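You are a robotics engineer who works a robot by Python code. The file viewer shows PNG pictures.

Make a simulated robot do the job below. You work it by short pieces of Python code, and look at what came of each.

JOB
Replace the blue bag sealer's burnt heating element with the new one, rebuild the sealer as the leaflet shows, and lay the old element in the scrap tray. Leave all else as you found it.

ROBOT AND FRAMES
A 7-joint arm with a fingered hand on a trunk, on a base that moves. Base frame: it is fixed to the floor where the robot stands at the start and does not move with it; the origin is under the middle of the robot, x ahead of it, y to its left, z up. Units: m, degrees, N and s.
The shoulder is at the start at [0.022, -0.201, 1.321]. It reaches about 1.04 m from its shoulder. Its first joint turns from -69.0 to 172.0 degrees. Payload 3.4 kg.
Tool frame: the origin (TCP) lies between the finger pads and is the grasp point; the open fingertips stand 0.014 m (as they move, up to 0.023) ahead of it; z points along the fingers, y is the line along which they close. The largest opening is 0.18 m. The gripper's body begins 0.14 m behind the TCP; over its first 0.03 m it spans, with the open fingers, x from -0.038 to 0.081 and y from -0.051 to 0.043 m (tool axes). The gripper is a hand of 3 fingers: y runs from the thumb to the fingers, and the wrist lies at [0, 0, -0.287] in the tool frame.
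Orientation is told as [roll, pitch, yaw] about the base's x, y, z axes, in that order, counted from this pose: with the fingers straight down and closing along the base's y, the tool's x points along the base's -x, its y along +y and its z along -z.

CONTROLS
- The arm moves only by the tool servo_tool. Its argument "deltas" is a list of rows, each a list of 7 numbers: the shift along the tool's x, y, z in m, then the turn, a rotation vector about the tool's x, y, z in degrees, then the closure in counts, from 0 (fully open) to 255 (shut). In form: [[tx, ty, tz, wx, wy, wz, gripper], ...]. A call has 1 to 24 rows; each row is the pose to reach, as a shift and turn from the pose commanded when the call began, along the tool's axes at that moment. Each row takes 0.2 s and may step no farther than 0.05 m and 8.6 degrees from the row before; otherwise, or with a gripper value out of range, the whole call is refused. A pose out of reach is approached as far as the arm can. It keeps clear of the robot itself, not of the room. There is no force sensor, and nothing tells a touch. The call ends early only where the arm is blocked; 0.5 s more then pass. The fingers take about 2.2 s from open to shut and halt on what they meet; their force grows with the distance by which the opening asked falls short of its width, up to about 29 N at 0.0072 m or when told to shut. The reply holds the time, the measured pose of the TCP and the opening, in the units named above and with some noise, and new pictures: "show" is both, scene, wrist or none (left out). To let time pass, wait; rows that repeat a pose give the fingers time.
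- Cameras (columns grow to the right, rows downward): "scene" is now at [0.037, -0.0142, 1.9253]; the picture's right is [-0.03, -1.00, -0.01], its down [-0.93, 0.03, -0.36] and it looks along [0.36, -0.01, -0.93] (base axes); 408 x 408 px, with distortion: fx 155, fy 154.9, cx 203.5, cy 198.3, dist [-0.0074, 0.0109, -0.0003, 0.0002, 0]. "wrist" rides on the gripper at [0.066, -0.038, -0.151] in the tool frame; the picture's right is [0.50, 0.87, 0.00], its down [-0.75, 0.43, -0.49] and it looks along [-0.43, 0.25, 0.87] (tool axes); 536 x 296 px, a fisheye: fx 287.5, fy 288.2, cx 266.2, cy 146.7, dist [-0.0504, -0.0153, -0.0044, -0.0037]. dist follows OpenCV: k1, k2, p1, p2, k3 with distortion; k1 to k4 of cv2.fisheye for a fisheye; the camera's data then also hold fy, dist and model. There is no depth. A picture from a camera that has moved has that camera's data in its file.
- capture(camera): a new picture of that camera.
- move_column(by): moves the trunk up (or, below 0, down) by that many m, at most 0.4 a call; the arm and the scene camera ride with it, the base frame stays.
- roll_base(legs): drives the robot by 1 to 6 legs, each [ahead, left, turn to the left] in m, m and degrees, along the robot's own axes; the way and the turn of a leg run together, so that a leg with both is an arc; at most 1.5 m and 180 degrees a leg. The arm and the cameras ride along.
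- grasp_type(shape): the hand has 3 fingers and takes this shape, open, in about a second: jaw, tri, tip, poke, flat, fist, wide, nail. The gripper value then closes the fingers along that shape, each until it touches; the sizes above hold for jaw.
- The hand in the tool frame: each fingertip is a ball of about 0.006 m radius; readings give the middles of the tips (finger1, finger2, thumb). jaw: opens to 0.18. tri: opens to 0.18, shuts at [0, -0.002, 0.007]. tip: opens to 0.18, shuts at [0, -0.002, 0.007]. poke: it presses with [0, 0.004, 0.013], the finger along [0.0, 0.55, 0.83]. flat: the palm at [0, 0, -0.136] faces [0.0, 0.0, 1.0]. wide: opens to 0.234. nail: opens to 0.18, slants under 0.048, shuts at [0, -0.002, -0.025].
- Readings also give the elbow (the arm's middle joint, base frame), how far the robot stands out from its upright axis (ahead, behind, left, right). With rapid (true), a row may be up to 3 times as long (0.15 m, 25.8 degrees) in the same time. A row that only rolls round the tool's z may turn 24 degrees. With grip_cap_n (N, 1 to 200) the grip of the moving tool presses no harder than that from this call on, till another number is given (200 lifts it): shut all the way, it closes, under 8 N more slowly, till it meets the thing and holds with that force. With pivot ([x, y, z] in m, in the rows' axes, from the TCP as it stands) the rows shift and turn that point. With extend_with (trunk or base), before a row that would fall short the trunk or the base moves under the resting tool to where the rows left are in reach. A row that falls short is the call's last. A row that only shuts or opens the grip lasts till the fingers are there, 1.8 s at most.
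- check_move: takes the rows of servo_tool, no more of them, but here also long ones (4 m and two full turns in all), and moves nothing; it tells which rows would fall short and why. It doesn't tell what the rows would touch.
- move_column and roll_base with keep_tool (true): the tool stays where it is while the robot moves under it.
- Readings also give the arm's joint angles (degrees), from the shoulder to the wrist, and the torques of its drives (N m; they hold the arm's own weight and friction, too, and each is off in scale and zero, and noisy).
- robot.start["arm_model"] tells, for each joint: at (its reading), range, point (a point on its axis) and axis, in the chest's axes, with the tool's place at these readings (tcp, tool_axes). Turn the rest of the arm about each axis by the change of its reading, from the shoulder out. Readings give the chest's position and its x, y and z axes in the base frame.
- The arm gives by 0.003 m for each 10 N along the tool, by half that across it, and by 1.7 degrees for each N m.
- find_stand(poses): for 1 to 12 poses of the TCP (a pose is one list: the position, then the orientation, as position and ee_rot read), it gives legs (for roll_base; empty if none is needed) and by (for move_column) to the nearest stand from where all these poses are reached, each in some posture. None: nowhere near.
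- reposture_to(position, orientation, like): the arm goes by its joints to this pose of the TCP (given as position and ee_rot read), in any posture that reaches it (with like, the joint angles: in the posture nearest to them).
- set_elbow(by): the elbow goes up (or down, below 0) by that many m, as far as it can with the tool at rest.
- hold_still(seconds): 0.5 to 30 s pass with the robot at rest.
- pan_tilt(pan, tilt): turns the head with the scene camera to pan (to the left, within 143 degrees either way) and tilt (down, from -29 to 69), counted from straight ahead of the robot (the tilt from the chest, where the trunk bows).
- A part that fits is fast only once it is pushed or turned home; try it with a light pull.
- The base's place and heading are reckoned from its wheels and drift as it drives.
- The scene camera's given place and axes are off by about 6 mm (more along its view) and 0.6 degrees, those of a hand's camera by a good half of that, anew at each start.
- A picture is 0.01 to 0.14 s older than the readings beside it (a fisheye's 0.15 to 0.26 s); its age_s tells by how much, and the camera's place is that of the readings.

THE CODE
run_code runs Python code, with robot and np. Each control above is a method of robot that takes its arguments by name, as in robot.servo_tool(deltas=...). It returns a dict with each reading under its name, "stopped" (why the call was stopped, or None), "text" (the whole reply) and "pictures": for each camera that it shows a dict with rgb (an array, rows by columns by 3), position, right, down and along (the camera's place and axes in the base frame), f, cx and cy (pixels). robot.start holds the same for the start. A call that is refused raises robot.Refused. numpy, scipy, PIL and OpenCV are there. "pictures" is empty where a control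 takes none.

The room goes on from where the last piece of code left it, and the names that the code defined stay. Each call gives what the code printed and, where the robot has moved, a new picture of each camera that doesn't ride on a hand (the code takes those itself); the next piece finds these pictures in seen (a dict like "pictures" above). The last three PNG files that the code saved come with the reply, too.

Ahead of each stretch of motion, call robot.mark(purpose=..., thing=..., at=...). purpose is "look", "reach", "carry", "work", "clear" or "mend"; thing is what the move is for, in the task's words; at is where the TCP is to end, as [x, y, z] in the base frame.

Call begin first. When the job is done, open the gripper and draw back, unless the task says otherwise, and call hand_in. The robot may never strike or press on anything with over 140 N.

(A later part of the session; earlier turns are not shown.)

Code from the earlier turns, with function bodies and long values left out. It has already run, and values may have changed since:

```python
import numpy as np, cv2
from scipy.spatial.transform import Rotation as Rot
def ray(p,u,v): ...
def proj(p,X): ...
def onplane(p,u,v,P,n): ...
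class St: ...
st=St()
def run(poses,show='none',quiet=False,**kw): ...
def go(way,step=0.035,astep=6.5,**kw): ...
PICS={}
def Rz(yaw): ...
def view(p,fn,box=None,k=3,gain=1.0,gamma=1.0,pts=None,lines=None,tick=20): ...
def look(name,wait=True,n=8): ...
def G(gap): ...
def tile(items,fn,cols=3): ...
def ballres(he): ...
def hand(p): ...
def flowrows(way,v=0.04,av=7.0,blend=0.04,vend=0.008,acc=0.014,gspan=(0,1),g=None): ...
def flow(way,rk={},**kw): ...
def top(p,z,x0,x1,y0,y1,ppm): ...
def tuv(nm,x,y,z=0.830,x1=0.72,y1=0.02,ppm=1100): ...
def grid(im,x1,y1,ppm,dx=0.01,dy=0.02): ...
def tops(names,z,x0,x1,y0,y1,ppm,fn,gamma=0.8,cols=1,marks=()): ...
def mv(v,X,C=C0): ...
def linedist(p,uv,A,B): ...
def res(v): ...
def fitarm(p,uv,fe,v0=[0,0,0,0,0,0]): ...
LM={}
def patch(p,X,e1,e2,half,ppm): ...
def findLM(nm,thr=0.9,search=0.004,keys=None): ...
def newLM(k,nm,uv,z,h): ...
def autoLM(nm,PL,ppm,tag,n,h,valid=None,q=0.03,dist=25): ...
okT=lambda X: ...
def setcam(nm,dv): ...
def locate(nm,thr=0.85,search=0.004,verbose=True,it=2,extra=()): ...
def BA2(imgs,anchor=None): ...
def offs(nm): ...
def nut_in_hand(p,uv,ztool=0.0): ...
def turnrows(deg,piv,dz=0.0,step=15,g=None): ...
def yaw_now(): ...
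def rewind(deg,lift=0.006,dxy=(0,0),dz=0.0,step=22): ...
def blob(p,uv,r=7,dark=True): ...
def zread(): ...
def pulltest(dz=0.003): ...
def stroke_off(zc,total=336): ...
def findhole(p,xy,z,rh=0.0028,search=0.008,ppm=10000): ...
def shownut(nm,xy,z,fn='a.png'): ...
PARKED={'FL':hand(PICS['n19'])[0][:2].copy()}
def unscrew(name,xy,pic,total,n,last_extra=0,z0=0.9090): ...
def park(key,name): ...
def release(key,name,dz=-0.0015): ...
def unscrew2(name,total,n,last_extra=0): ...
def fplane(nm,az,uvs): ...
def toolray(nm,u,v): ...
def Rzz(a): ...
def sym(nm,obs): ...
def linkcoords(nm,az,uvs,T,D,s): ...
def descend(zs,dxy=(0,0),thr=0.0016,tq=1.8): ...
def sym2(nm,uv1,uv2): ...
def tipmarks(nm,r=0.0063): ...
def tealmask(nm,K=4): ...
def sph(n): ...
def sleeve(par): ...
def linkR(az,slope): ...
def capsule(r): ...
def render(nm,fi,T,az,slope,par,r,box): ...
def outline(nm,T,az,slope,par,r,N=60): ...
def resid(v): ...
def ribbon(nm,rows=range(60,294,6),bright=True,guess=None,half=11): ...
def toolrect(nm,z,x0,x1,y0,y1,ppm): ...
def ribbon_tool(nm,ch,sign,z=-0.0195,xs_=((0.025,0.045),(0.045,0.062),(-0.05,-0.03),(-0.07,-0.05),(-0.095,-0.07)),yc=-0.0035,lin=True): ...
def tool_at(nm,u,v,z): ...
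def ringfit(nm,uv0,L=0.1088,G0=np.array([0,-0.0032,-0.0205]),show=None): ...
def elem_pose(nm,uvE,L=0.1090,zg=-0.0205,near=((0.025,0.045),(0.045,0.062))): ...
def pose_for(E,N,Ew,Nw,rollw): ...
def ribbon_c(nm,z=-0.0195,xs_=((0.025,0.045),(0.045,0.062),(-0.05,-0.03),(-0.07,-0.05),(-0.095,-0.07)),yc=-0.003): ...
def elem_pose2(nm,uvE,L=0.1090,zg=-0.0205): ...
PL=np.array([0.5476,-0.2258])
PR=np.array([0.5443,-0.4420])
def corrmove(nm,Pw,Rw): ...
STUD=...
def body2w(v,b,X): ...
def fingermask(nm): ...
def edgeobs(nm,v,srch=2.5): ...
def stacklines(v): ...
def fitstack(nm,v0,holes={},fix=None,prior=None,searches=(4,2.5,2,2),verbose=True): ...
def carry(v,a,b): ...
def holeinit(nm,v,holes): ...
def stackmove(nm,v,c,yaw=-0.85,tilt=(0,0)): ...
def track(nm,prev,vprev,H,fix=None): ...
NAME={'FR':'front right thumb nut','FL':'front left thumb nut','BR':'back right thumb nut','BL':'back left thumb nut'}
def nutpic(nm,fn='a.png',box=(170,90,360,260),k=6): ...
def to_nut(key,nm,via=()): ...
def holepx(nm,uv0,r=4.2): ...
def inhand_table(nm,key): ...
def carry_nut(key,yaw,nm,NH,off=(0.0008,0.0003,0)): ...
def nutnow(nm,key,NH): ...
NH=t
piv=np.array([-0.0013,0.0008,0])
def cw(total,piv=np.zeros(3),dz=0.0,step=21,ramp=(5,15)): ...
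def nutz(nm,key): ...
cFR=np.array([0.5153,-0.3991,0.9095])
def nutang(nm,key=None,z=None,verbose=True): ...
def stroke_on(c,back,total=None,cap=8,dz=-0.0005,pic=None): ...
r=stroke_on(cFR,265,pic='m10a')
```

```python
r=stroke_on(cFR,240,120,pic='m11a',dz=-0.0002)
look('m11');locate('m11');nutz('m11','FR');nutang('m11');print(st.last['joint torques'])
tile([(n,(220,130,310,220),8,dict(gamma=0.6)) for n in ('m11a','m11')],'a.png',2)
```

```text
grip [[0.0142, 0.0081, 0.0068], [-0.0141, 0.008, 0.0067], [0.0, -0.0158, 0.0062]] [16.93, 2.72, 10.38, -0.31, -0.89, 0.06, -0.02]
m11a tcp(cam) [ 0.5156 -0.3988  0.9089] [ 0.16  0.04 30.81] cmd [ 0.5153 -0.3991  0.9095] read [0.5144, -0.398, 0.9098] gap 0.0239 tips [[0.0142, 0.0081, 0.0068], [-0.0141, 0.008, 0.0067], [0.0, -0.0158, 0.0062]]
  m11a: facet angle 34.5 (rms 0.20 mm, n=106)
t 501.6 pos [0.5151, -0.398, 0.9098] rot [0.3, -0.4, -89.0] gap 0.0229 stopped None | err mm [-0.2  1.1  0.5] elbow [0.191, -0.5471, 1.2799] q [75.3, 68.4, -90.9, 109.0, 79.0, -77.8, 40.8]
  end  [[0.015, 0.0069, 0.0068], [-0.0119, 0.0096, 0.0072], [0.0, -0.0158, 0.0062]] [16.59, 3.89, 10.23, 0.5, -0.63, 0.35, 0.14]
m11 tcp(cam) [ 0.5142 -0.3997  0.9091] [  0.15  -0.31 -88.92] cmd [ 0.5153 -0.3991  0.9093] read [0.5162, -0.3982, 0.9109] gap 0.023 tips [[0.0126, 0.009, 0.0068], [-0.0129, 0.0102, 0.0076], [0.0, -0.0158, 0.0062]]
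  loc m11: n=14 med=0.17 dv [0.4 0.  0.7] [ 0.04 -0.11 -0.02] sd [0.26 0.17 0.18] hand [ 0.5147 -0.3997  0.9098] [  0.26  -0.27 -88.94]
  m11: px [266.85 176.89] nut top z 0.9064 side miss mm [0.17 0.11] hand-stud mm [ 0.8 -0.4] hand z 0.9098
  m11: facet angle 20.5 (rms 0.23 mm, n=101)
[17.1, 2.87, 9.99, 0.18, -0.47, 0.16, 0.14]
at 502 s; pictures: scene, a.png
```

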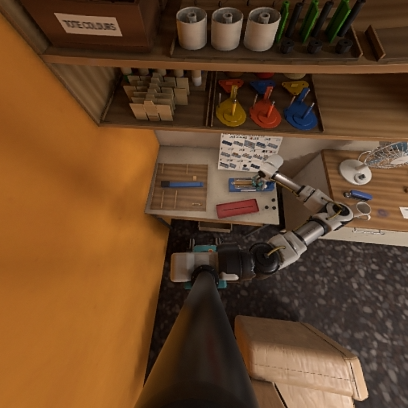

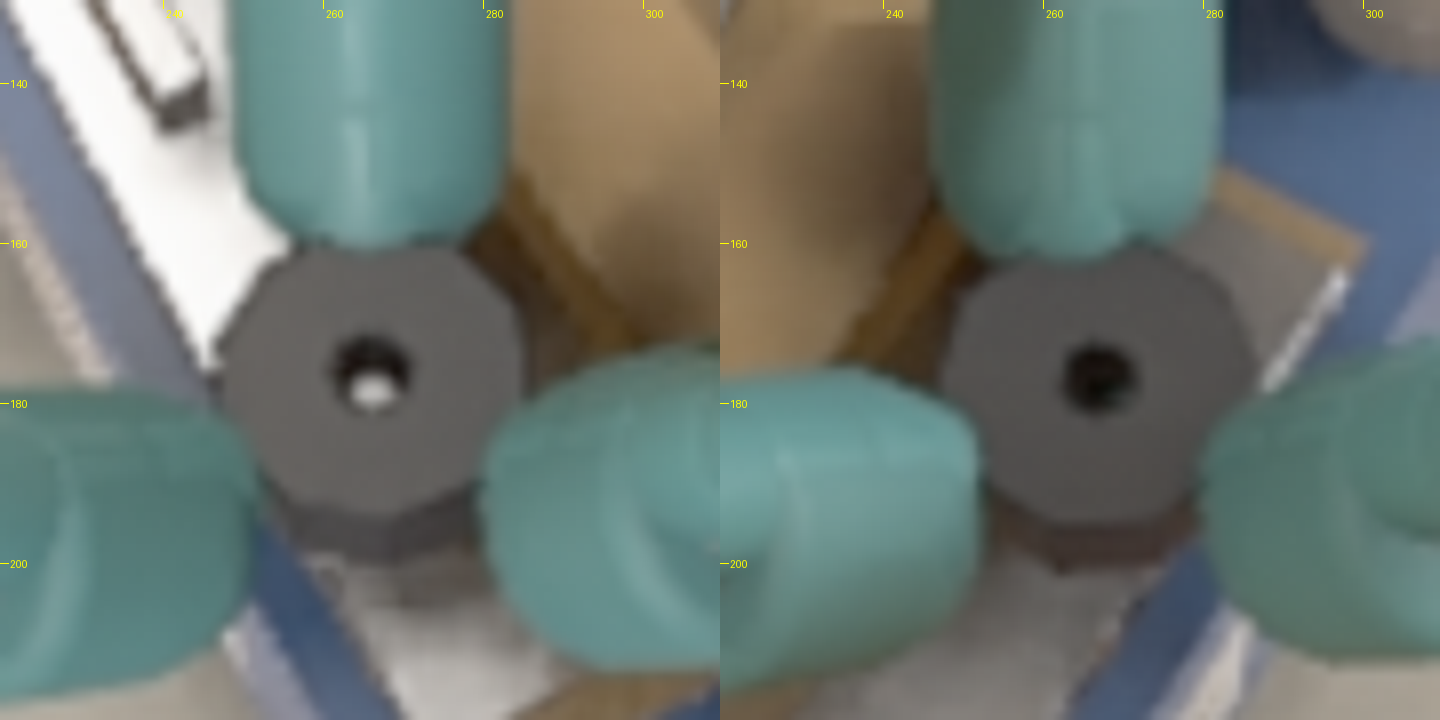

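```python
r=run([(st.p,st.R,255)]+cw(24,ramp=(4,10),step=7),grip_cap_n=14);print(r['joint torques'],r['fingertips'])
look('m12');locate('m12');nutz('m12','FR');nutang('m12');print(st.last['joint torques'])
tile([(n,(220,130,310,220),8,dict(gamma=0.6)) for n in ('m11','m12')],'a.png',2)
view('m12','b.png',k=3,gamma=0.8,pts=[np.r_[s,z] for s in STUD.values() for z in (0.890,0.9025)])
```

```text
t 503.5 pos [0.5163, -0.3986, 0.9113] rot [0.0, 0.0, -112.6] gap 0.0226 stopped None | err mm [1.  0.5 2. ] elbow [0.1877, -0.5476, 1.2826] q [76.1, 68.4, -91.7, 108.7, 79.6, -77.7, 64.3]
[16.24, 3.6, 10.52, 0.56, -0.41, 0.07, 0.22] [[0.0143, 0.0068, 0.0064], [-0.0119, 0.0076, 0.0066], [0.0, -0.0158, 0.0062]]
m12 tcp(cam) [ 0.5153 -0.399   0.9096] [  -0.01    0.1  -112.69] cmd [ 0.5153 -0.3991  0.9093] read [0.5164, -0.3986, 0.9113] gap 0.0226 tips [[0.0143, 0.0068, 0.0064], [-0.0119, 0.0076, 0.0066], [0.0002, -0.0166, 0.0064]]
  loc m12: n=16 med=0.22 dv [-0.6 -1.6  0.1] [-0.03 -0.07  0.04] sd [0.22 0.15 0.19] hand [ 0.5146 -0.4006  0.9097] [   0.06    0.1  -112.65]
  m12: px [267.6  177.37] nut top z 0.907 side miss mm [-0.19 -0.03] hand-stud mm [ 0.7 -1.3] hand z 0.9097
  m12: facet angle 17.5 (rms 0.17 mm, n=97)
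[16.63, 3.35, 10.4, 0.51, -0.38, 0.09, 0.16]
at 504 s; pictures: scene, a.png, b.png
```

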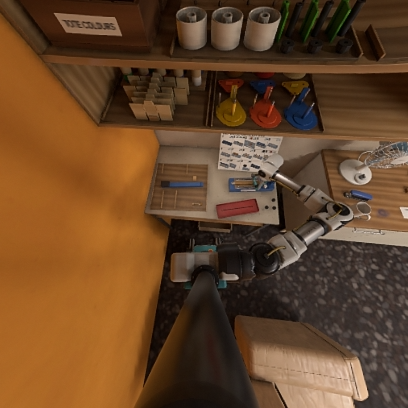

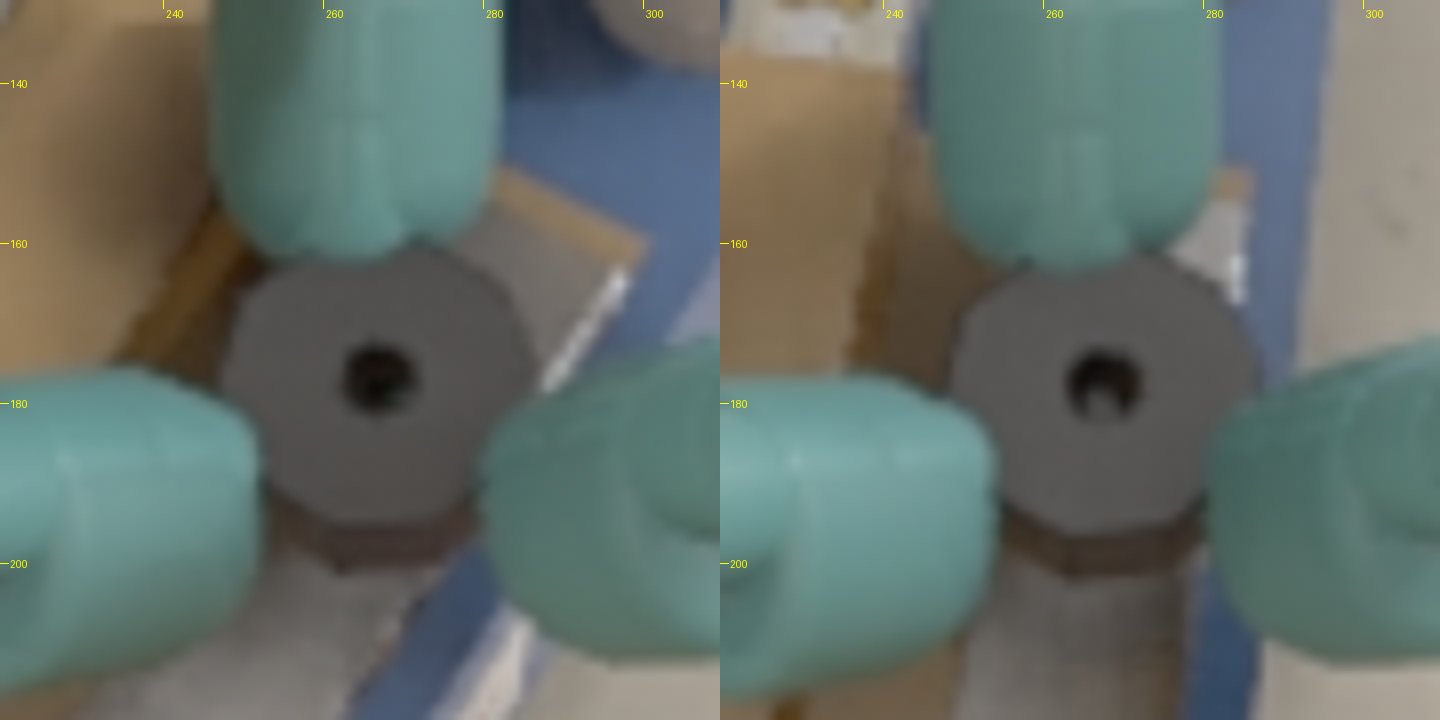

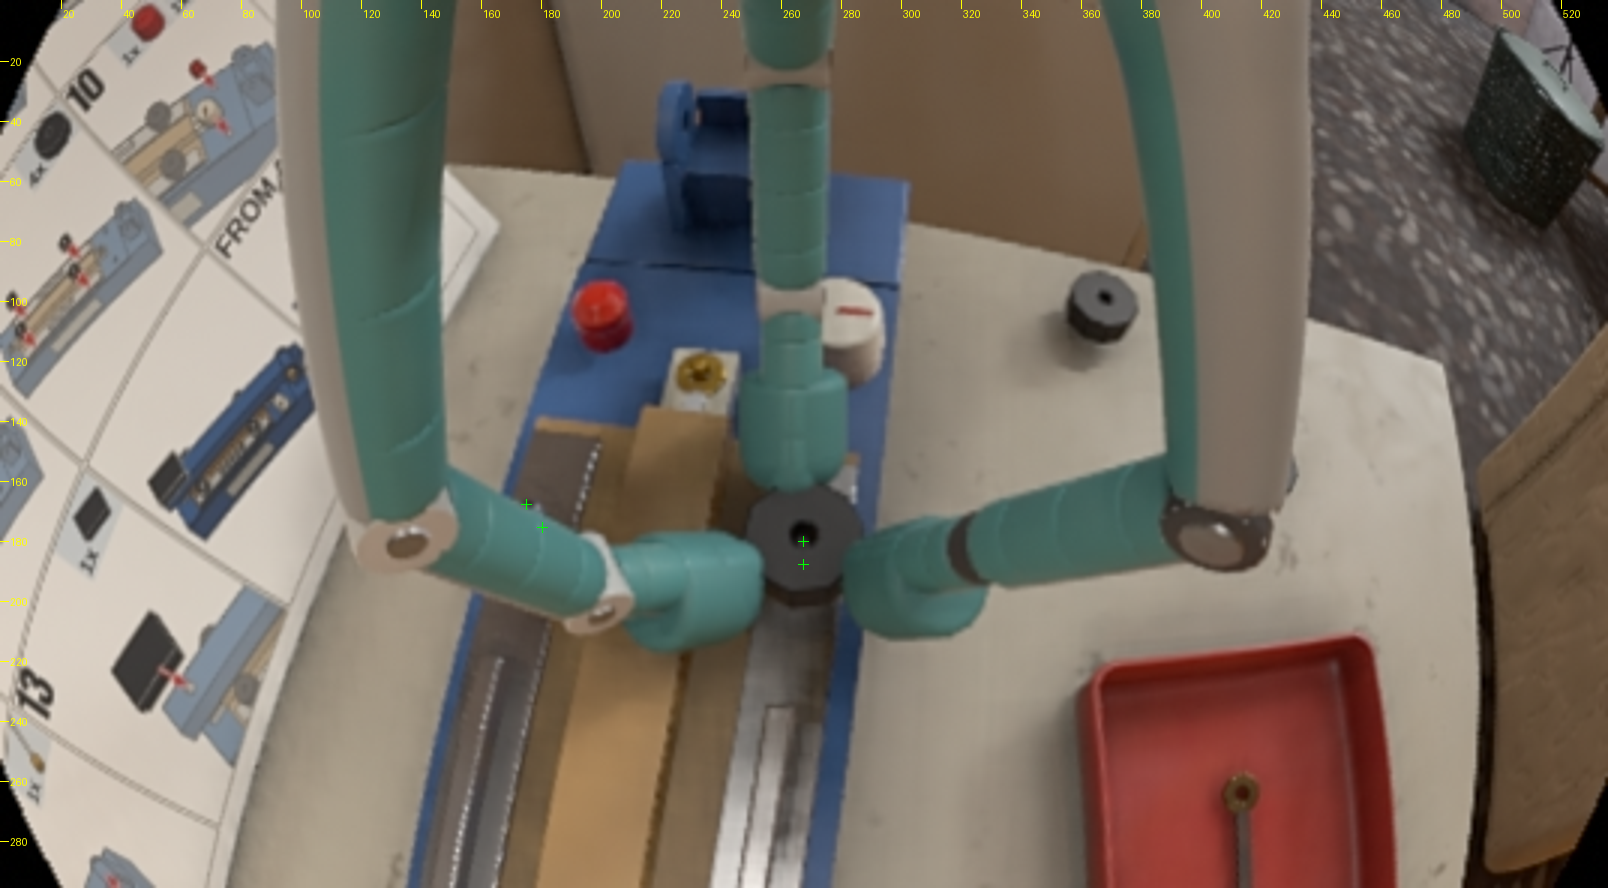

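```python
r=run(cw(28,ramp=(4,10),step=7));print(r['joint torques'],r['fingertips'])
look('m13');locate('m13');nutz('m13','FR');nutang('m13');print(st.last['joint torques'])
tile([(n,(220,130,310,220),8,dict(gamma=0.6)) for n in ('m12','m13')],'a.png',2)
```

```text
t 505.6 pos [0.5149, -0.399, 0.91] rot [-0.1, -0.1, -140.8] gap 0.0225 stopped None | err mm [-0.4  0.1  0.7] elbow [0.1862, -0.5467, 1.2804] q [74.4, 68.4, -89.6, 108.7, 79.3, -78.4, 92.1]
[15.78, 2.63, 10.54, 2.24, 0.36, 0.56, 0.29] [[0.0143, 0.0068, 0.0064], [-0.0119, 0.0076, 0.0066], [0.0001, -0.0161, 0.0057]]
m13 tcp(cam) [ 0.514  -0.4004  0.9101] [  -0.11   -0.08 -140.72] cmd [ 0.5153 -0.3991  0.9093] read [0.5149, -0.399, 0.91] gap 0.0225 tips [[0.0143, 0.0068, 0.0064], [-0.0119, 0.0076, 0.0066], [0.0001, -0.0161, 0.0057]]
  loc m13: n=9 med=0.34 dv [-0.1 -0.1 -0.2] [-0.05  0.03 -0.03] sd [0.24 0.19 0.3 ] hand [ 0.514  -0.4005  0.9099] [  -0.09   -0.13 -140.75]
  m13: px [267.02 177.5 ] nut top z 0.9064 side miss mm [ 0.07 -0.03] hand-stud mm [ 0.1 -1.2] hand z 0.9099
  m13: facet angle 13.0 (rms 0.25 mm, n=100)
[16.21, 2.33, 10.11, 2.16, 0.44, 0.52, 0.31]
at 506 s; pictures: scene, a.png
```

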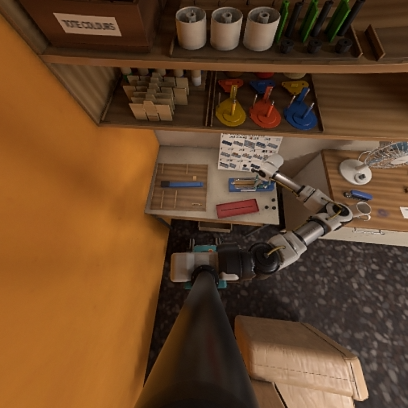

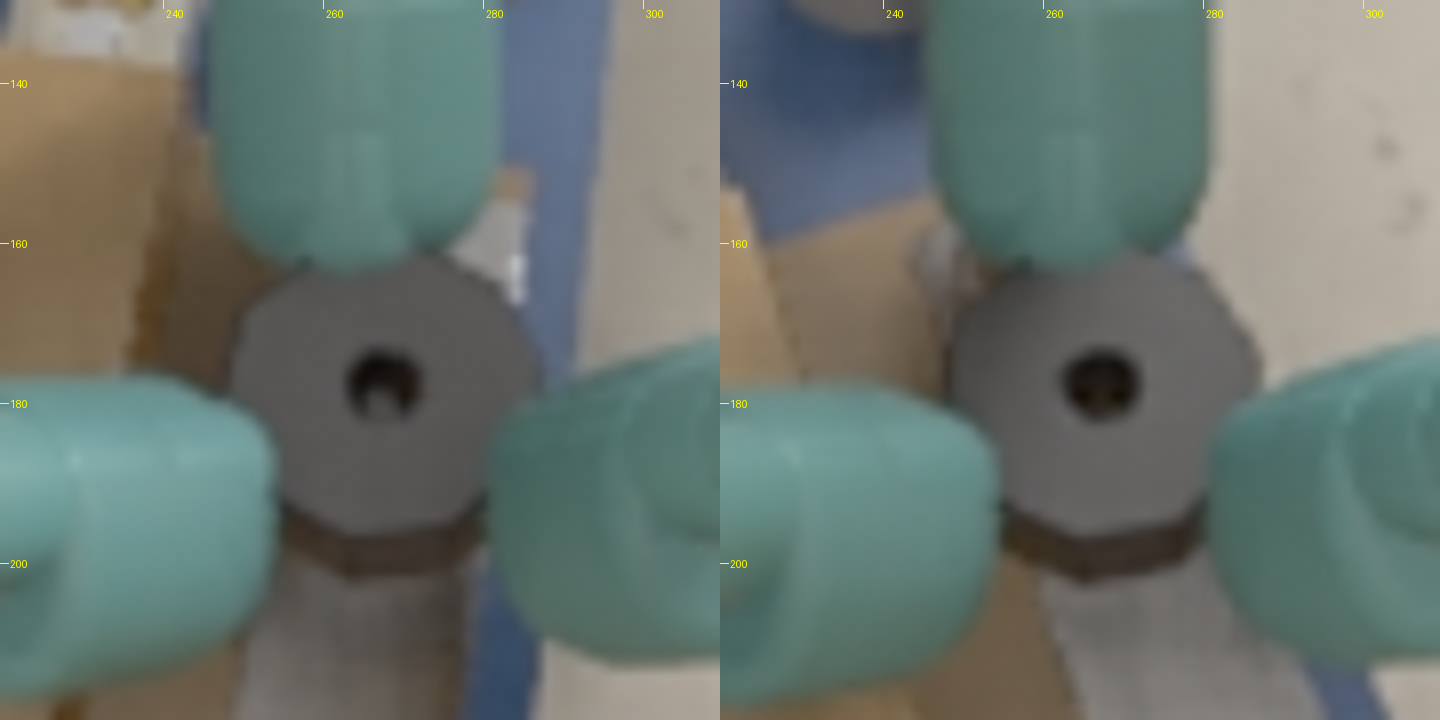

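```python
rise=pulltest(0.003)
look('m14',wait=False);nutang('m14');print(st.last['joint torques'])
robot.mark(purpose='clear',thing=NAME['FR'],at=[0.514,-0.40,0.95])
run([(st.p+[0,0,0.0005],st.R,G(0.031))],quiet=True)
look('m15',wait=False);locate('m15');nutz('m15','FR');nutang('m15')
tile([(n,(220,130,310,220),6,dict(gamma=0.6)) for n in ('m13','m14','m15')],'a.png',3)
```

```text
pull: rise 0.4 of 3.0 mm, torque +1.7
m14 tcp(cam) [ 0.5141 -0.4005  0.9105] [  -0.23   -0.14 -140.68] cmd [ 0.5153 -0.3991  0.9123] read [0.515, -0.3992, 0.9104] gap 0.0225 tips [[0.0143, 0.0068, 0.0064], [-0.0119, 0.0076, 0.0066], [-0.0001, -0.0168, 0.006]]
  m14: facet angle 12.5 (rms 0.23 mm, n=100)
[17.9, 3.52, 11.49, 1.26, -0.12, 0.42, 0.27]
m15 tcp(cam) [ 0.5143 -0.3999  0.911 ] [  -0.28    0.02 -141.05] cmd [ 0.5153 -0.3991  0.9128] read [0.5139, -0.3993, 0.9125] gap 0.0303 tips [[0.0178, 0.0092, 0.0063], [-0.0164, 0.0111, 0.0058], [0.0001, -0.0205, 0.0067]]
  loc m15: n=8 med=0.37 dv [-0.9  0.3  2. ] [-0.03 -0.03 -0.05] sd [0.22 0.21 0.33] hand [ 0.5134 -0.3996  0.913 ] [  -0.23    0.02 -141.11]
  m15: px [266.19 178.5 ] nut top z 0.9064 side miss mm [-0.17  0.06] hand-stud mm [-0.5 -0.3] hand z 0.913
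  m15: facet angle 11.0 (rms 0.28 mm, n=139)
at 509 s; pictures: scene, a.png
```

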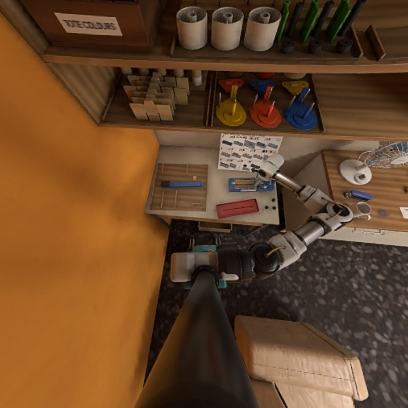

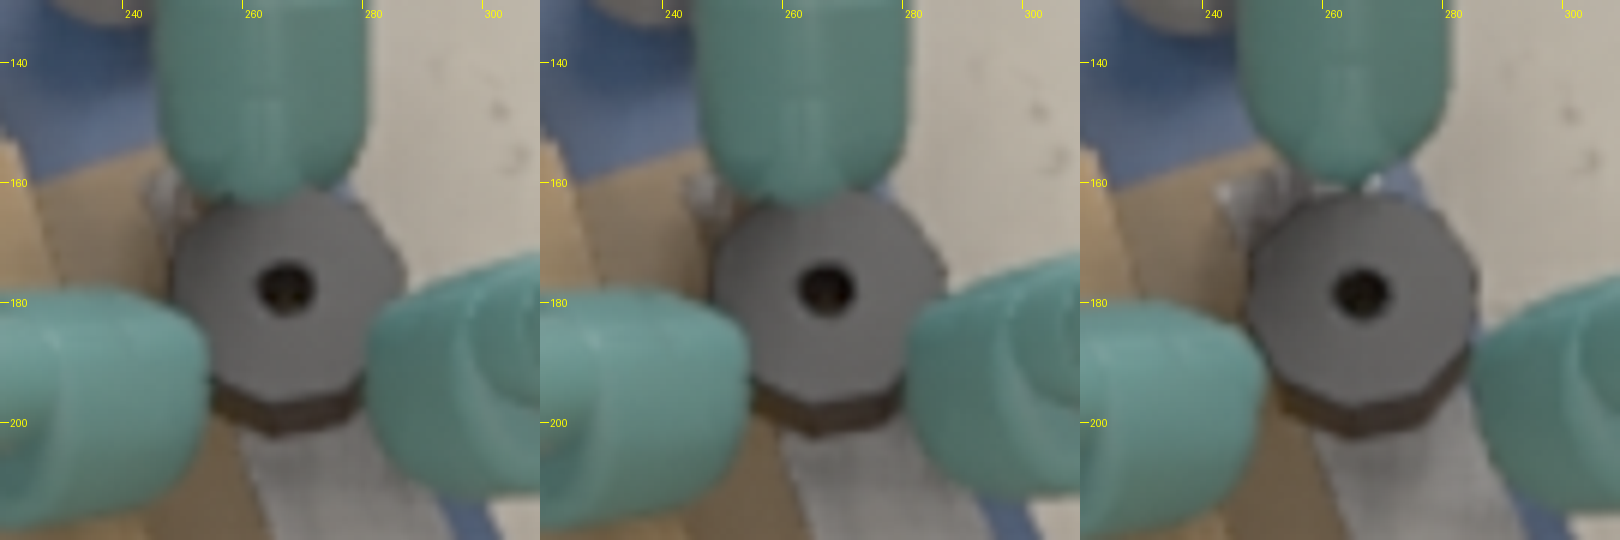

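```python
def to_nut(key,nm,y0):
    xy=PARKED[key];robot.mark(purpose='reach',thing=NAME[key],at=[xy[0],xy[1],0.849])
    p0=st.p.copy();a=lambda f:Rz(y0+(30-y0)*f)
    flow([(p0+[0,0,0.02],a(0.02)),(p0*0.7+0.3*np.r_[xy,p0[2]]+[0,0,0.045],a(0.4)),([xy[0]+0.004,xy[1]+0.004,0.935],a(0.88)),([xy[0]+0.001,xy[1],0.885],Rz(30)),([xy[0]+0.0015,xy[1]+0.0004,0.8497],Rz(30))],vend=0.003,acc=0.010,av=8.3,g=G(0.034),blend=0.03)
    look(nm);locate(nm);p=PICS[nm];h,sc=findhole(p,xy,0.8463);P,R=hand(p);print('hole',h,round(sc,1),'off from hand mm',np.round((h-P[:2])*1e3,1),'hand z',P[2]);nutpic(nm);return h,P
h,P=to_nut('BL','m16',-141)
```

```text
t 514.8 pos [0.3642, -0.5177, 0.8495] rot [0.1, -0.1, 30.1] gap 0.0318 stopped None | err mm [-0.5  1.3 -0.2] elbow [0.0469, -0.5879, 1.3116] q [62.3, 91.1, -92.7, 118.0, 74.4, -62.9, -89.3]
m16 tcp(cam) [ 0.3647 -0.5193  0.8501] [-0.05 -0.13 30.04] cmd [ 0.3647 -0.519   0.8497] read [0.3643, -0.5179, 0.8495] gap 0.0318 tips [[0.0196, 0.0118, 0.0077], [-0.0191, 0.0118, 0.0071], [-0.0002, -0.0228, 0.0081]]
  loc m16: n=4 med=0.38 dv [ 0.  -0.2 -1. ] [-0.05  0.    0.07] sd [0.32 0.38 0.44] hand [ 0.3647 -0.5196  0.8491] [-0.1  -0.1  30.11]
hole [ 0.3643 -0.5184] 3.5 off from hand mm [-0.4  1.1] hand z 0.8491032410895293
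at 515 s; pictures: scene, a.png
```

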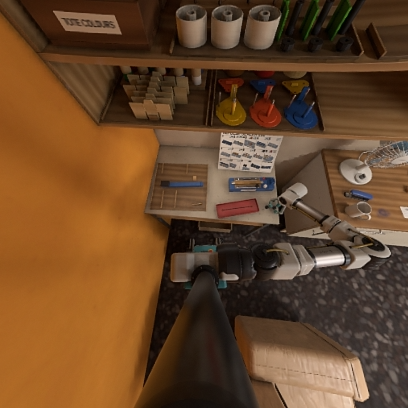

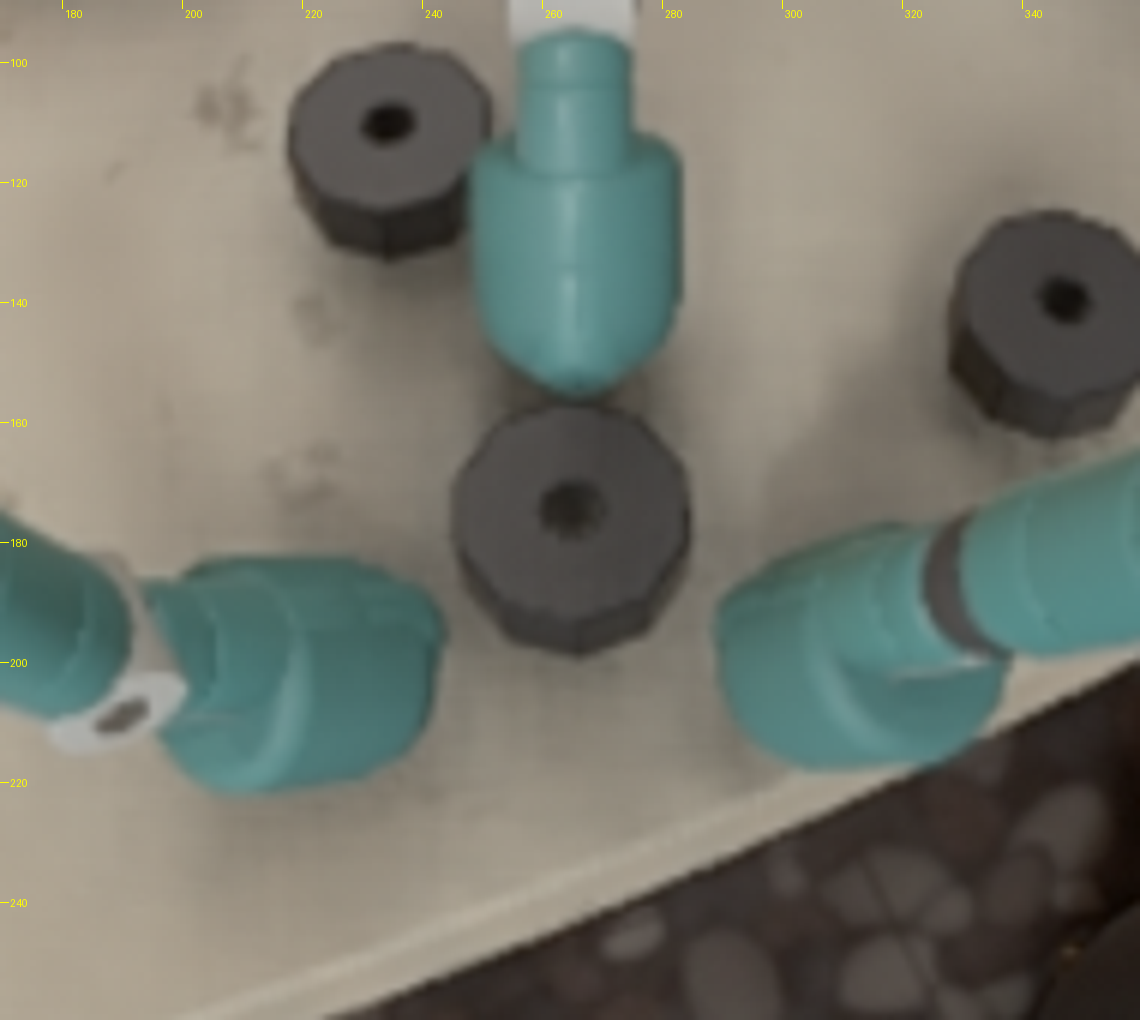

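```python
def grip_nut(key,nm,dxy=(0,0),dz=0):
    run([(st.p+[dxy[0],dxy[1],dz],st.R,st.g),(st.p+[dxy[0],dxy[1],dz],st.R,255)] if np.hypot(*dxy)+abs(dz)>0 else [(st.p,st.R,255)],grip_cap_n=8,quiet=True)
    look(nm,wait=False);locate(nm);t,uv=inhand_table(nm,key);P,R=hand(PICS[nm]);t=nut_in_hand(PICS[nm],uv,t[2]-0.0006);print('  used',t*1e3);return t
def carry_nut(key,yaw,nm,NH,off=(0.0012,0.0,-0.001)):
    s=STUD[key];top=np.r_[s,0.9208];Pw=top-Rz(yaw)@NH+off
    robot.mark(purpose='carry',thing=NAME[key],at=[s[0],s[1],0.912])
    flow([([st.p[0],st.p[1],0.90],Rz(32)),([st.p[0]+0.01,st.p[1]+0.01,0.952],Rz(42)),([Pw[0],Pw[1],0.952],Rz(yaw-3)),(Pw,Rz(yaw))],vend=0.002,acc=0.008,av=8.3,blend=0.022)
    look(nm);locate(nm);return nutnow(nm,key,NH)
NH=grip_nut('BL','m17')
t,d=carry_nut('BL',127,'m18',NH)
view('m18','a.png',k=3,gamma=0.8,pts=[np.r_[s,z] for s in STUD.values() for z in (0.890,0.9025)]+[np.r_[STUD['FR'],0.9065]]);tile([(n,(220,130,310,220),8,dict(gamma=0.6)) for n in ('m17','m18')],'b.png',2)
```

```text
m17 tcp(cam) [ 0.3647 -0.5196  0.85  ] [-0.05 -0.13 30.03] cmd [ 0.3647 -0.519   0.8497] read [0.3644, -0.5182, 0.8494] gap 0.02 tips [[0.0139, 0.0078, 0.0073], [-0.015, 0.0095, 0.0075], [-0.0003, -0.0136, 0.0061]]
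  loc m17: n=4 med=0.36 dv [ 0.1 -0.2 -0.4] [-0.05 -0.02  0.07] sd [0.32 0.38 0.44] hand [ 0.3648 -0.5198  0.8496] [-0.1  -0.12 30.09]
  nut in hand mm [-0.84  1.29  3.3 ] px [265.24 173.71]
  used [-0.607   1.1417  2.698 ]
t 520.4 pos [0.5804, -0.2697, 0.9241] rot [0.0, 0.2, 126.8] gap 0.019 stopped None | err mm [0.1 0.4 1.6] elbow [0.2787, -0.4812, 1.2538] q [74.6, 51.0, -85.2, 102.5, 78.2, -84.9, -165.1]
m18 tcp(cam) [ 0.58   -0.2706  0.9243] [ -0.14   0.11 126.81] cmd [ 0.5803 -0.2701  0.9225] read [0.5804, -0.2696, 0.924] gap 0.019 tips [[0.0131, 0.0087, 0.0065], [-0.015, 0.0095, 0.0075], [-0.0003, -0.0136, 0.0061]]
  loc m18: n=14 med=0.27 dv [-1.  -0.4 -0.7] [-0.12 -0.15 -0.04] sd [0.21 0.3  0.33] hand [ 0.579  -0.271   0.9235] [ -0.19   0.3  126.77]
  px [264.84 172.74] in hand [-1.05  1.68  2.7 ] top [ 0.577  -0.2712  0.9208] bottom - stud mm [-0.69 -0.93] bottom z 0.905
at 521 s; pictures: scene, a.png, b.png
```

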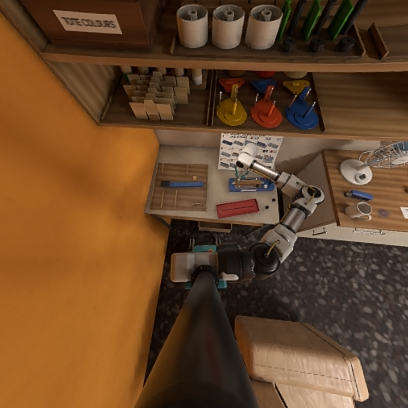

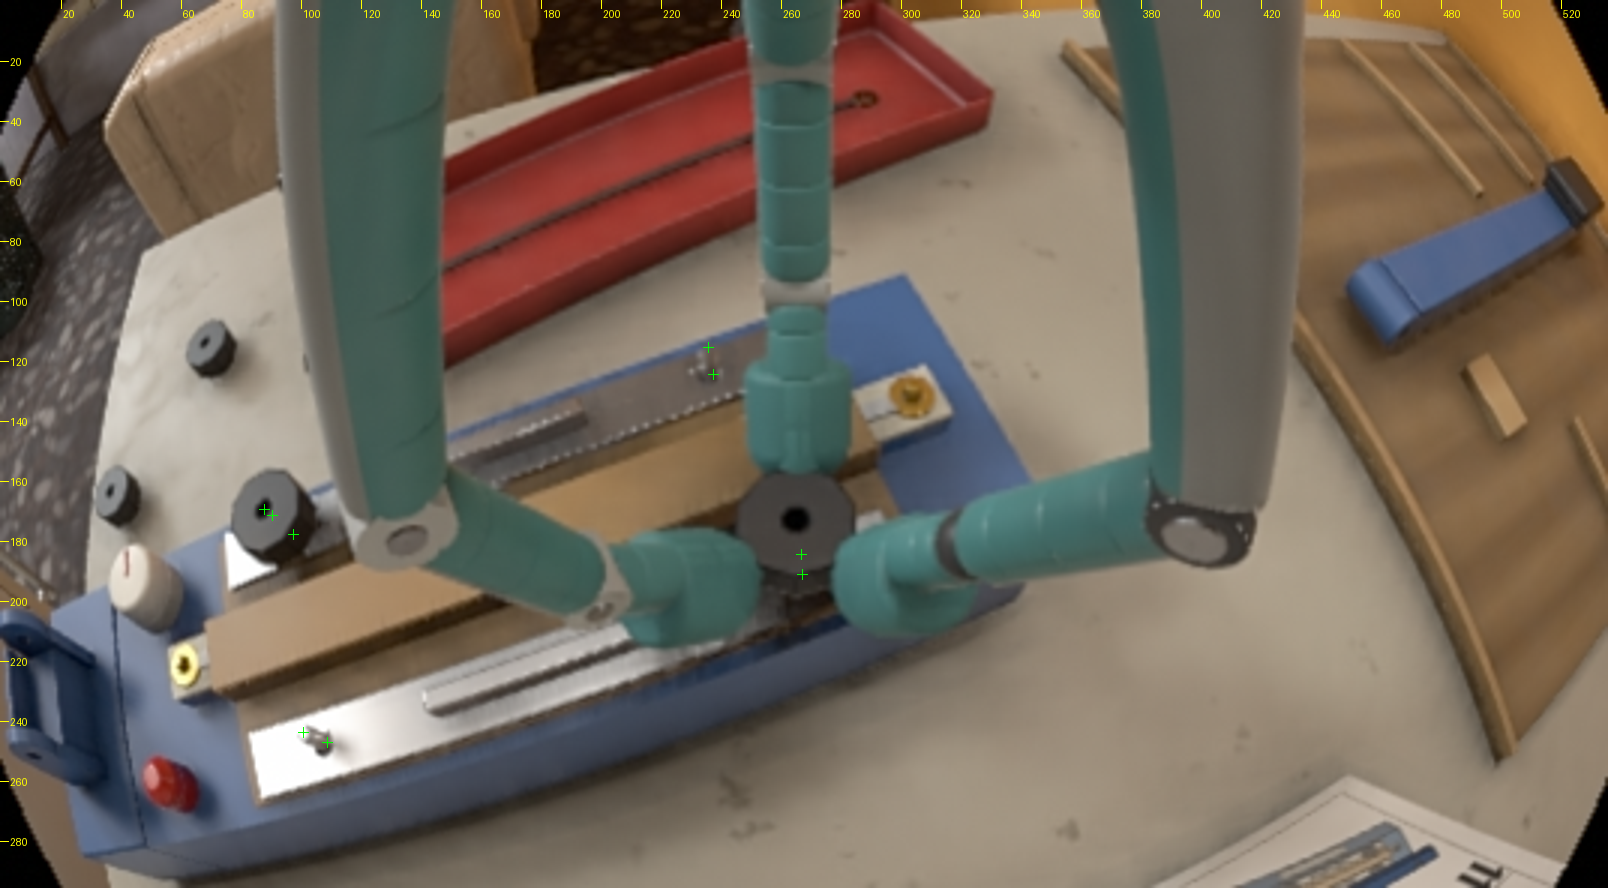

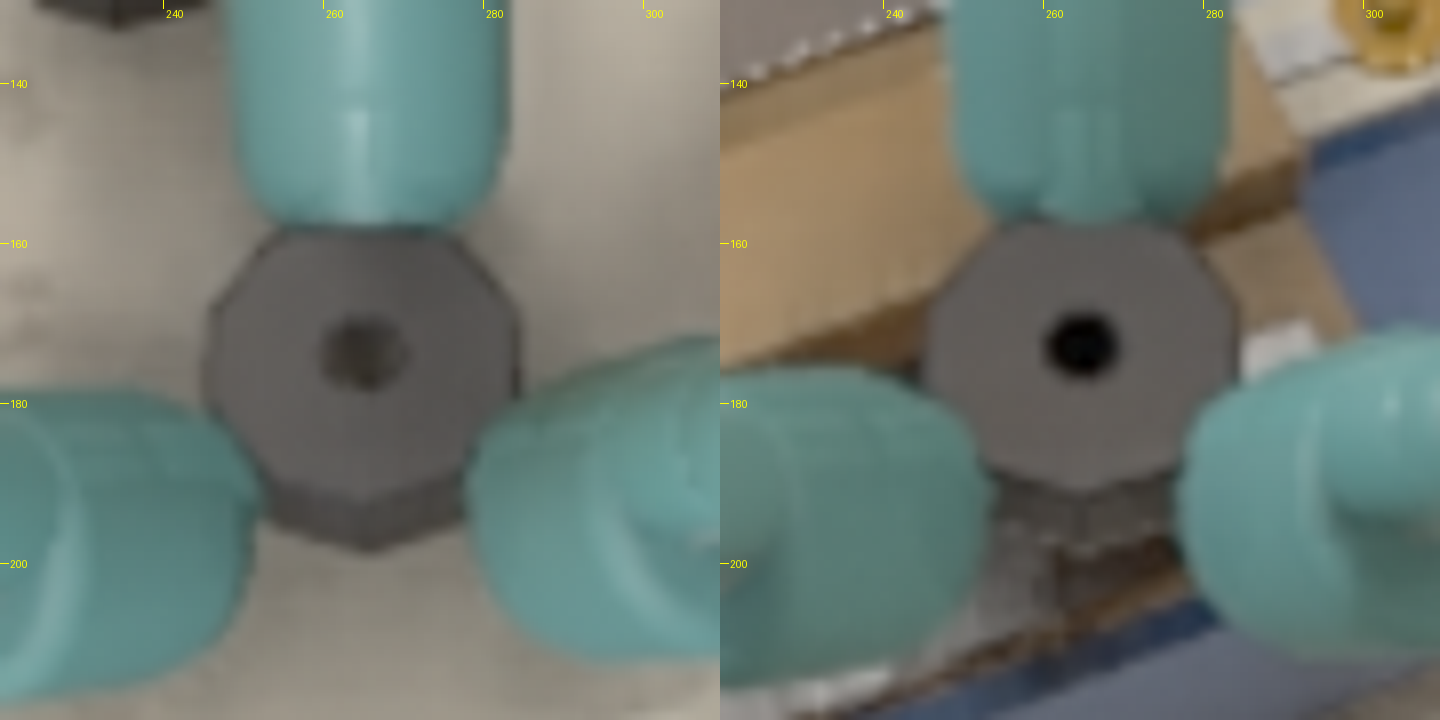

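```python
pts=[np.r_[s,z] for s in STUD.values() for z in (0.890,0.9025)]+[np.r_[STUD['FR'],0.9065]]+[np.r_[PL[:2],0.897],np.r_[PR[:2],0.897]]+[LM[k]['X'] for k in ('dBL','dFL','dFR','dBR','anvBL','anvFL','mark')]
tile([('m18',b,11,dict(gamma=0.8,pts=pts)) for b in [(215,100,255,140),(85,225,125,265),(70,150,110,190),(285,85,325,150),(42,200,82,240),(25,170,65,210)]],'a.png',3)
f=findLM('m18',0.85,0.004)
for k_,uv in f.items(): print(k_,np.round(uv,1),np.round(proj(PICS['m18'],LM[k_]['X'])[0]-uv,2))
```

```text
La1_23_295 [460.9 274.5] [ 0.27 -0.12]
Tn1_755_610 [ 51.1 107. ] [-0.   -0.13]
Tn1_726_635 [60.  94.9] [-0.05  0.09]
Ta1_639_546 [ 86.5 106.6] [0.12 0.13]
Ta1_687_552 [ 69.1 113.1] [1.26 0.22]
Tb1_137_439 [322.4  61.4] [-0.12 -0.25]
Tb1_180_288 [344.7 124.8] [-0.02  0.03]
Tb1_120_363 [349.7  84.8] [-0.04  0.03]
Tb1_43_499 [343.6  35.1] [-0.13  0.23]
Tb1_198_357 [316.4  98.6] [0.01 0.04]
Tb1_36_451 [357.8  47.2] [0.07 0.45]
Tb1_190_403 [308.7  80. ] [-0.54 -0.03]
dFL [301.1  90.7] [-4.37 -2.39]
dBR [ 26.4 285.6] [ 0.82 -0.1 ]
mark [ 41.7 188.7] [-0.47 -0.95]
at 521 s; pictures: a.png
```

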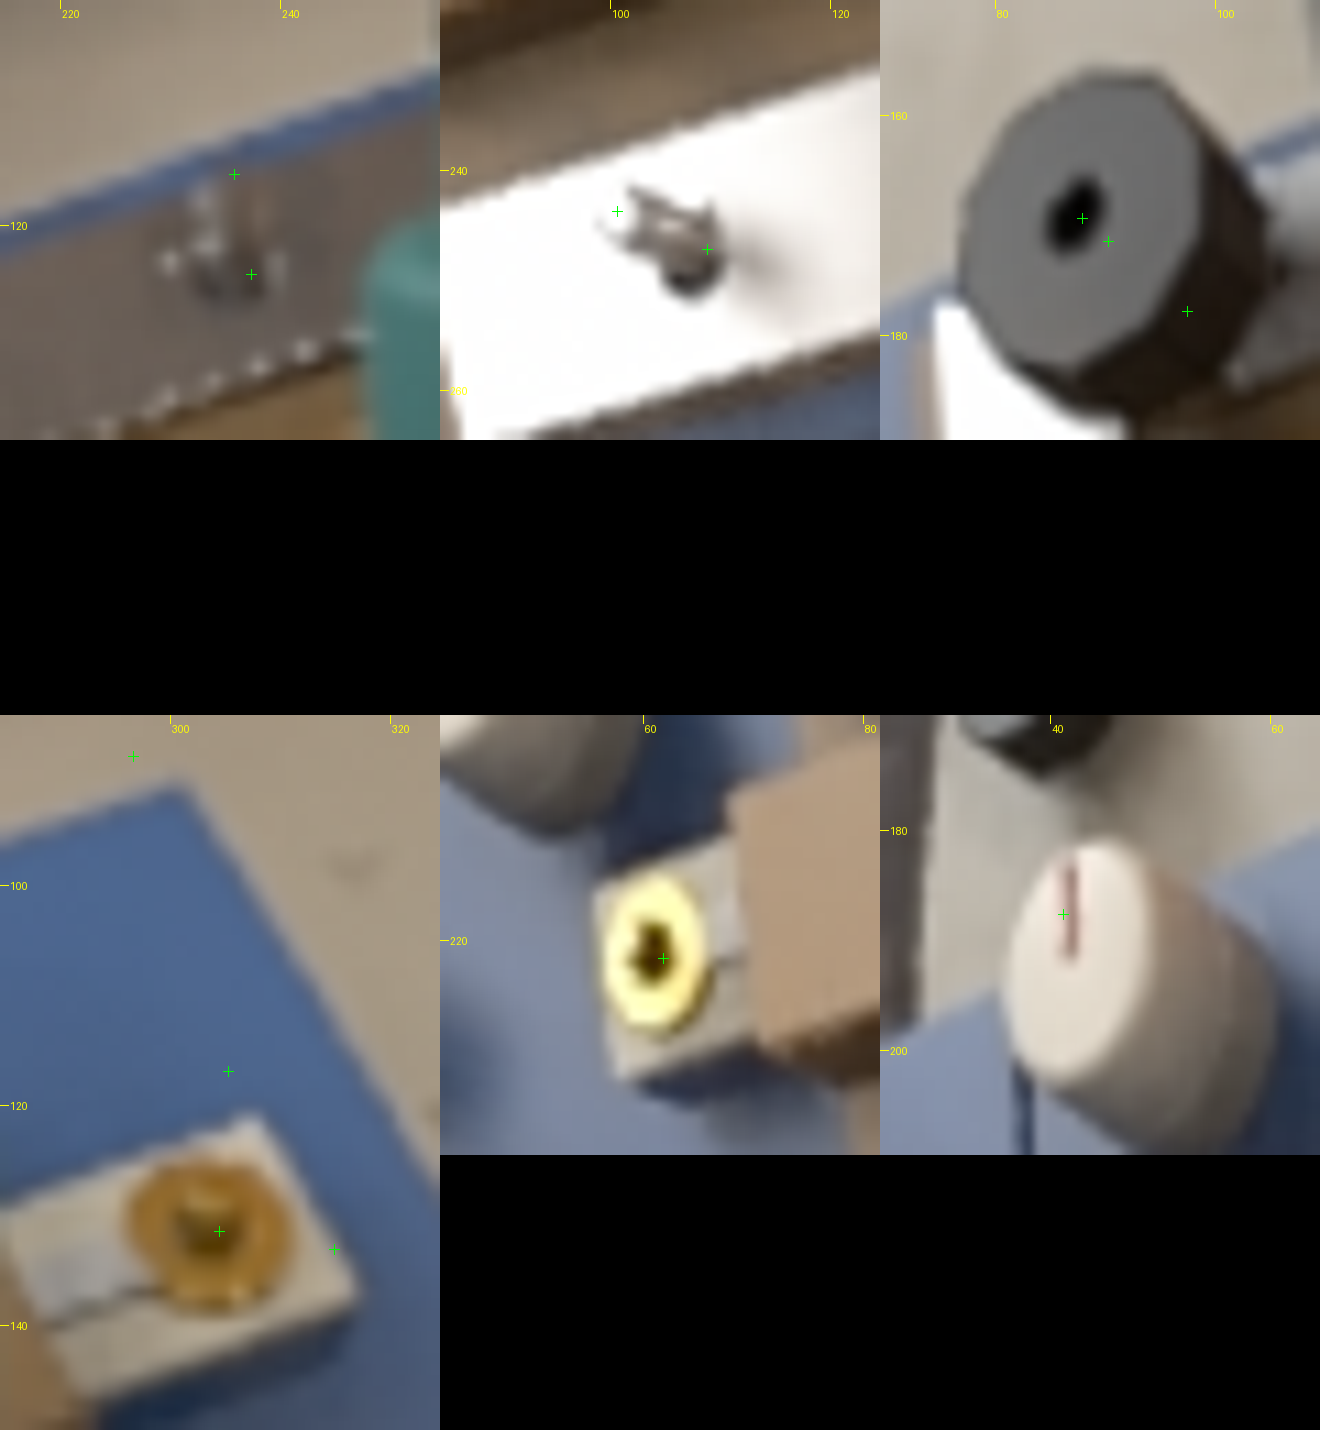

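```python
NH=t
r=descend([0.9205,0.9180,0.9155,0.9130,0.9110,0.9095,0.9082],dxy=(0.0003,0.0003),tq=1.0,thr=0.0006)
look('m19');locate('m19');t,d=nutnow('m19','BL',NH);print(st.last['joint torques']);nutang('m19');tile([(n,(220,130,310,220),8,dict(gamma=0.6)) for n in ('m18','m19')],'a.png',2)
```

```text
cmd z 0.9205 read 0.9218 err 1.3 tq [19.91, 2.32, 9.98, -0.14] tips z [0.0065, 0.0075, 0.0061]
  cmd z 0.9180 read 0.9191 err 1.1 tq [20.15, 2.54, 10.05, 0.39] tips z [0.0058, 0.0057, 0.0061]
  cmd z 0.9155 read 0.9166 err 1.1 tq [20.62, 2.9, 10.08, 0.72] tips z [0.006, 0.007, 0.0061]
  cmd z 0.9130 read 0.9149 err 1.9 tq [20.33, 2.37, 9.83, 0.31] tips z [0.006, 0.0076, 0.0057]
  cmd z 0.9110 read 0.9129 err 1.9 tq [20.31, 2.83, 10.24, 0.56] tips z [0.006, 0.0076, 0.0057]
  cmd z 0.9095 read 0.9126 err 3.1 tq [19.19, 3.12, 9.25, 0.87] tips z [0.006, 0.0071, 0.0064]
m19 tcp(cam) [ 0.5802 -0.2712  0.9109] [ -0.18   0.25 126.75] cmd [ 0.5806 -0.2698  0.9095] read [0.5793, -0.2694, 0.9124] gap 0.017 tips [[0.0106, 0.0053, 0.0056], [-0.0118, 0.0069, 0.0062], [-0.0003, -0.0117, 0.0064]]
  loc m19: n=18 med=0.24 dv [-1.2 -0.   0.5] [-0.08 -0.07  0.01] sd [0.19 0.27 0.31] hand [ 0.5791 -0.2712  0.9114] [ -0.19   0.36 126.76]
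  px [265.92 172.4 ] in hand [-1.58  1.21  2.7 ] top [ 0.5772 -0.2707  0.9087] bottom - stud mm [-0.5  -0.42] bottom z 0.8929
[19.04, 2.89, 8.73, 0.69, -0.31, -0.21, 0.03]
  m19: facet angle 9.0 (rms 0.18 mm, n=73)
at 525 s; pictures: scene, a.png
```

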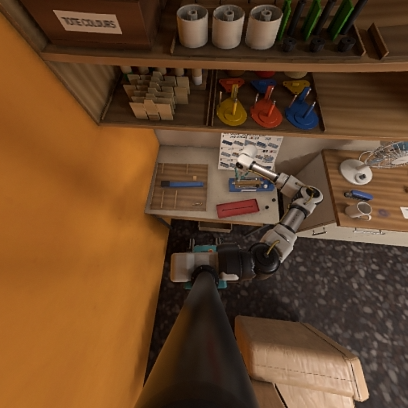

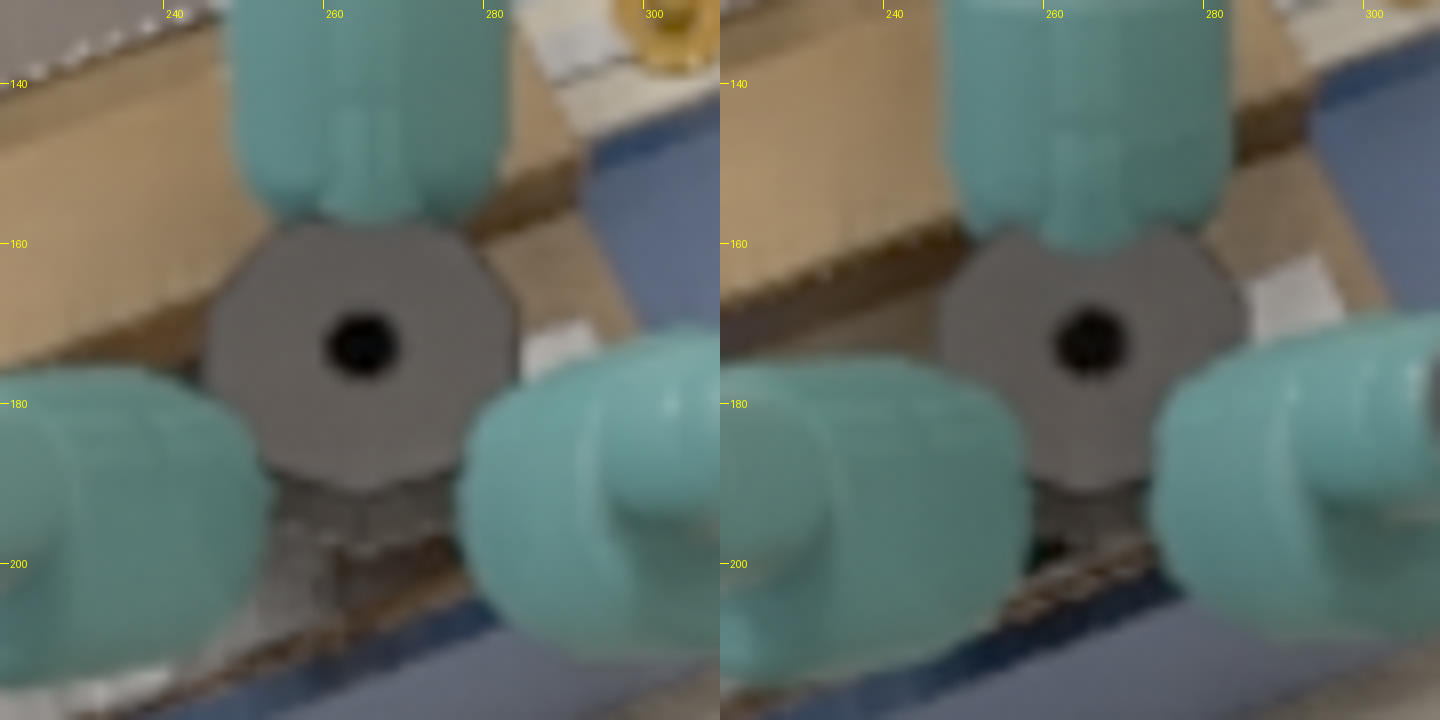

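```python
robot.mark(purpose='work',thing=NAME['BL'],at=[*STUD['BL'],0.910])
r=run(cw(297,np.array([-0.0012,0.0010,0]),dz=-0.0004));print(r['joint torques'],r['fingertips'])
look('m20');locate('m20');nutz('m20','BL');nutang('m20');tile([(n,(220,130,310,220),8,dict(gamma=0.6)) for n in ('m19','m20')],'a.png',2)
```

```text
t 528.7 pos [0.5812, -0.2674, 0.9103] rot [0.0, 0.1, -170.0] gap 0.0169 stopped None | err mm [1.1 0.8 1.2] elbow [0.2709, -0.4636, 1.1821] q [58.0, 47.1, -64.4, 101.1, 68.7, -94.6, 128.3]
[17.97, 6.49, 8.56, 1.22, -0.99, -0.52, 0.03] [[0.0111, 0.0066, 0.0059], [-0.0132, 0.0068, 0.0075], [-0.0003, -0.0112, 0.0067]]
m20 tcp(cam) [ 0.5806 -0.2678  0.9103] [  -0.      0.21 -170.19] cmd [ 0.5801 -0.2682  0.9091] read [0.5812, -0.2675, 0.9103] gap 0.0169 tips [[0.0111, 0.0066, 0.0059], [-0.0132, 0.0068, 0.0075], [-0.0003, -0.0112, 0.0067]]
  loc m20: n=14 med=0.17 dv [-1.2 -1.3 -0. ] [-0.06  0.07 -0.01] sd [0.19 0.2  0.17] hand [ 0.5794 -0.2691  0.9102] [   0.04    0.14 -170.2 ]
  m20: px [265.79 171.07] nut top z 0.9094 side miss mm [ 0.27 -0.31] hand-stud mm [1.6 1.2] hand z 0.9102
  m20: facet angle 2.0 (rms 0.25 mm, n=78)
at 529 s; pictures: scene, a.png
```

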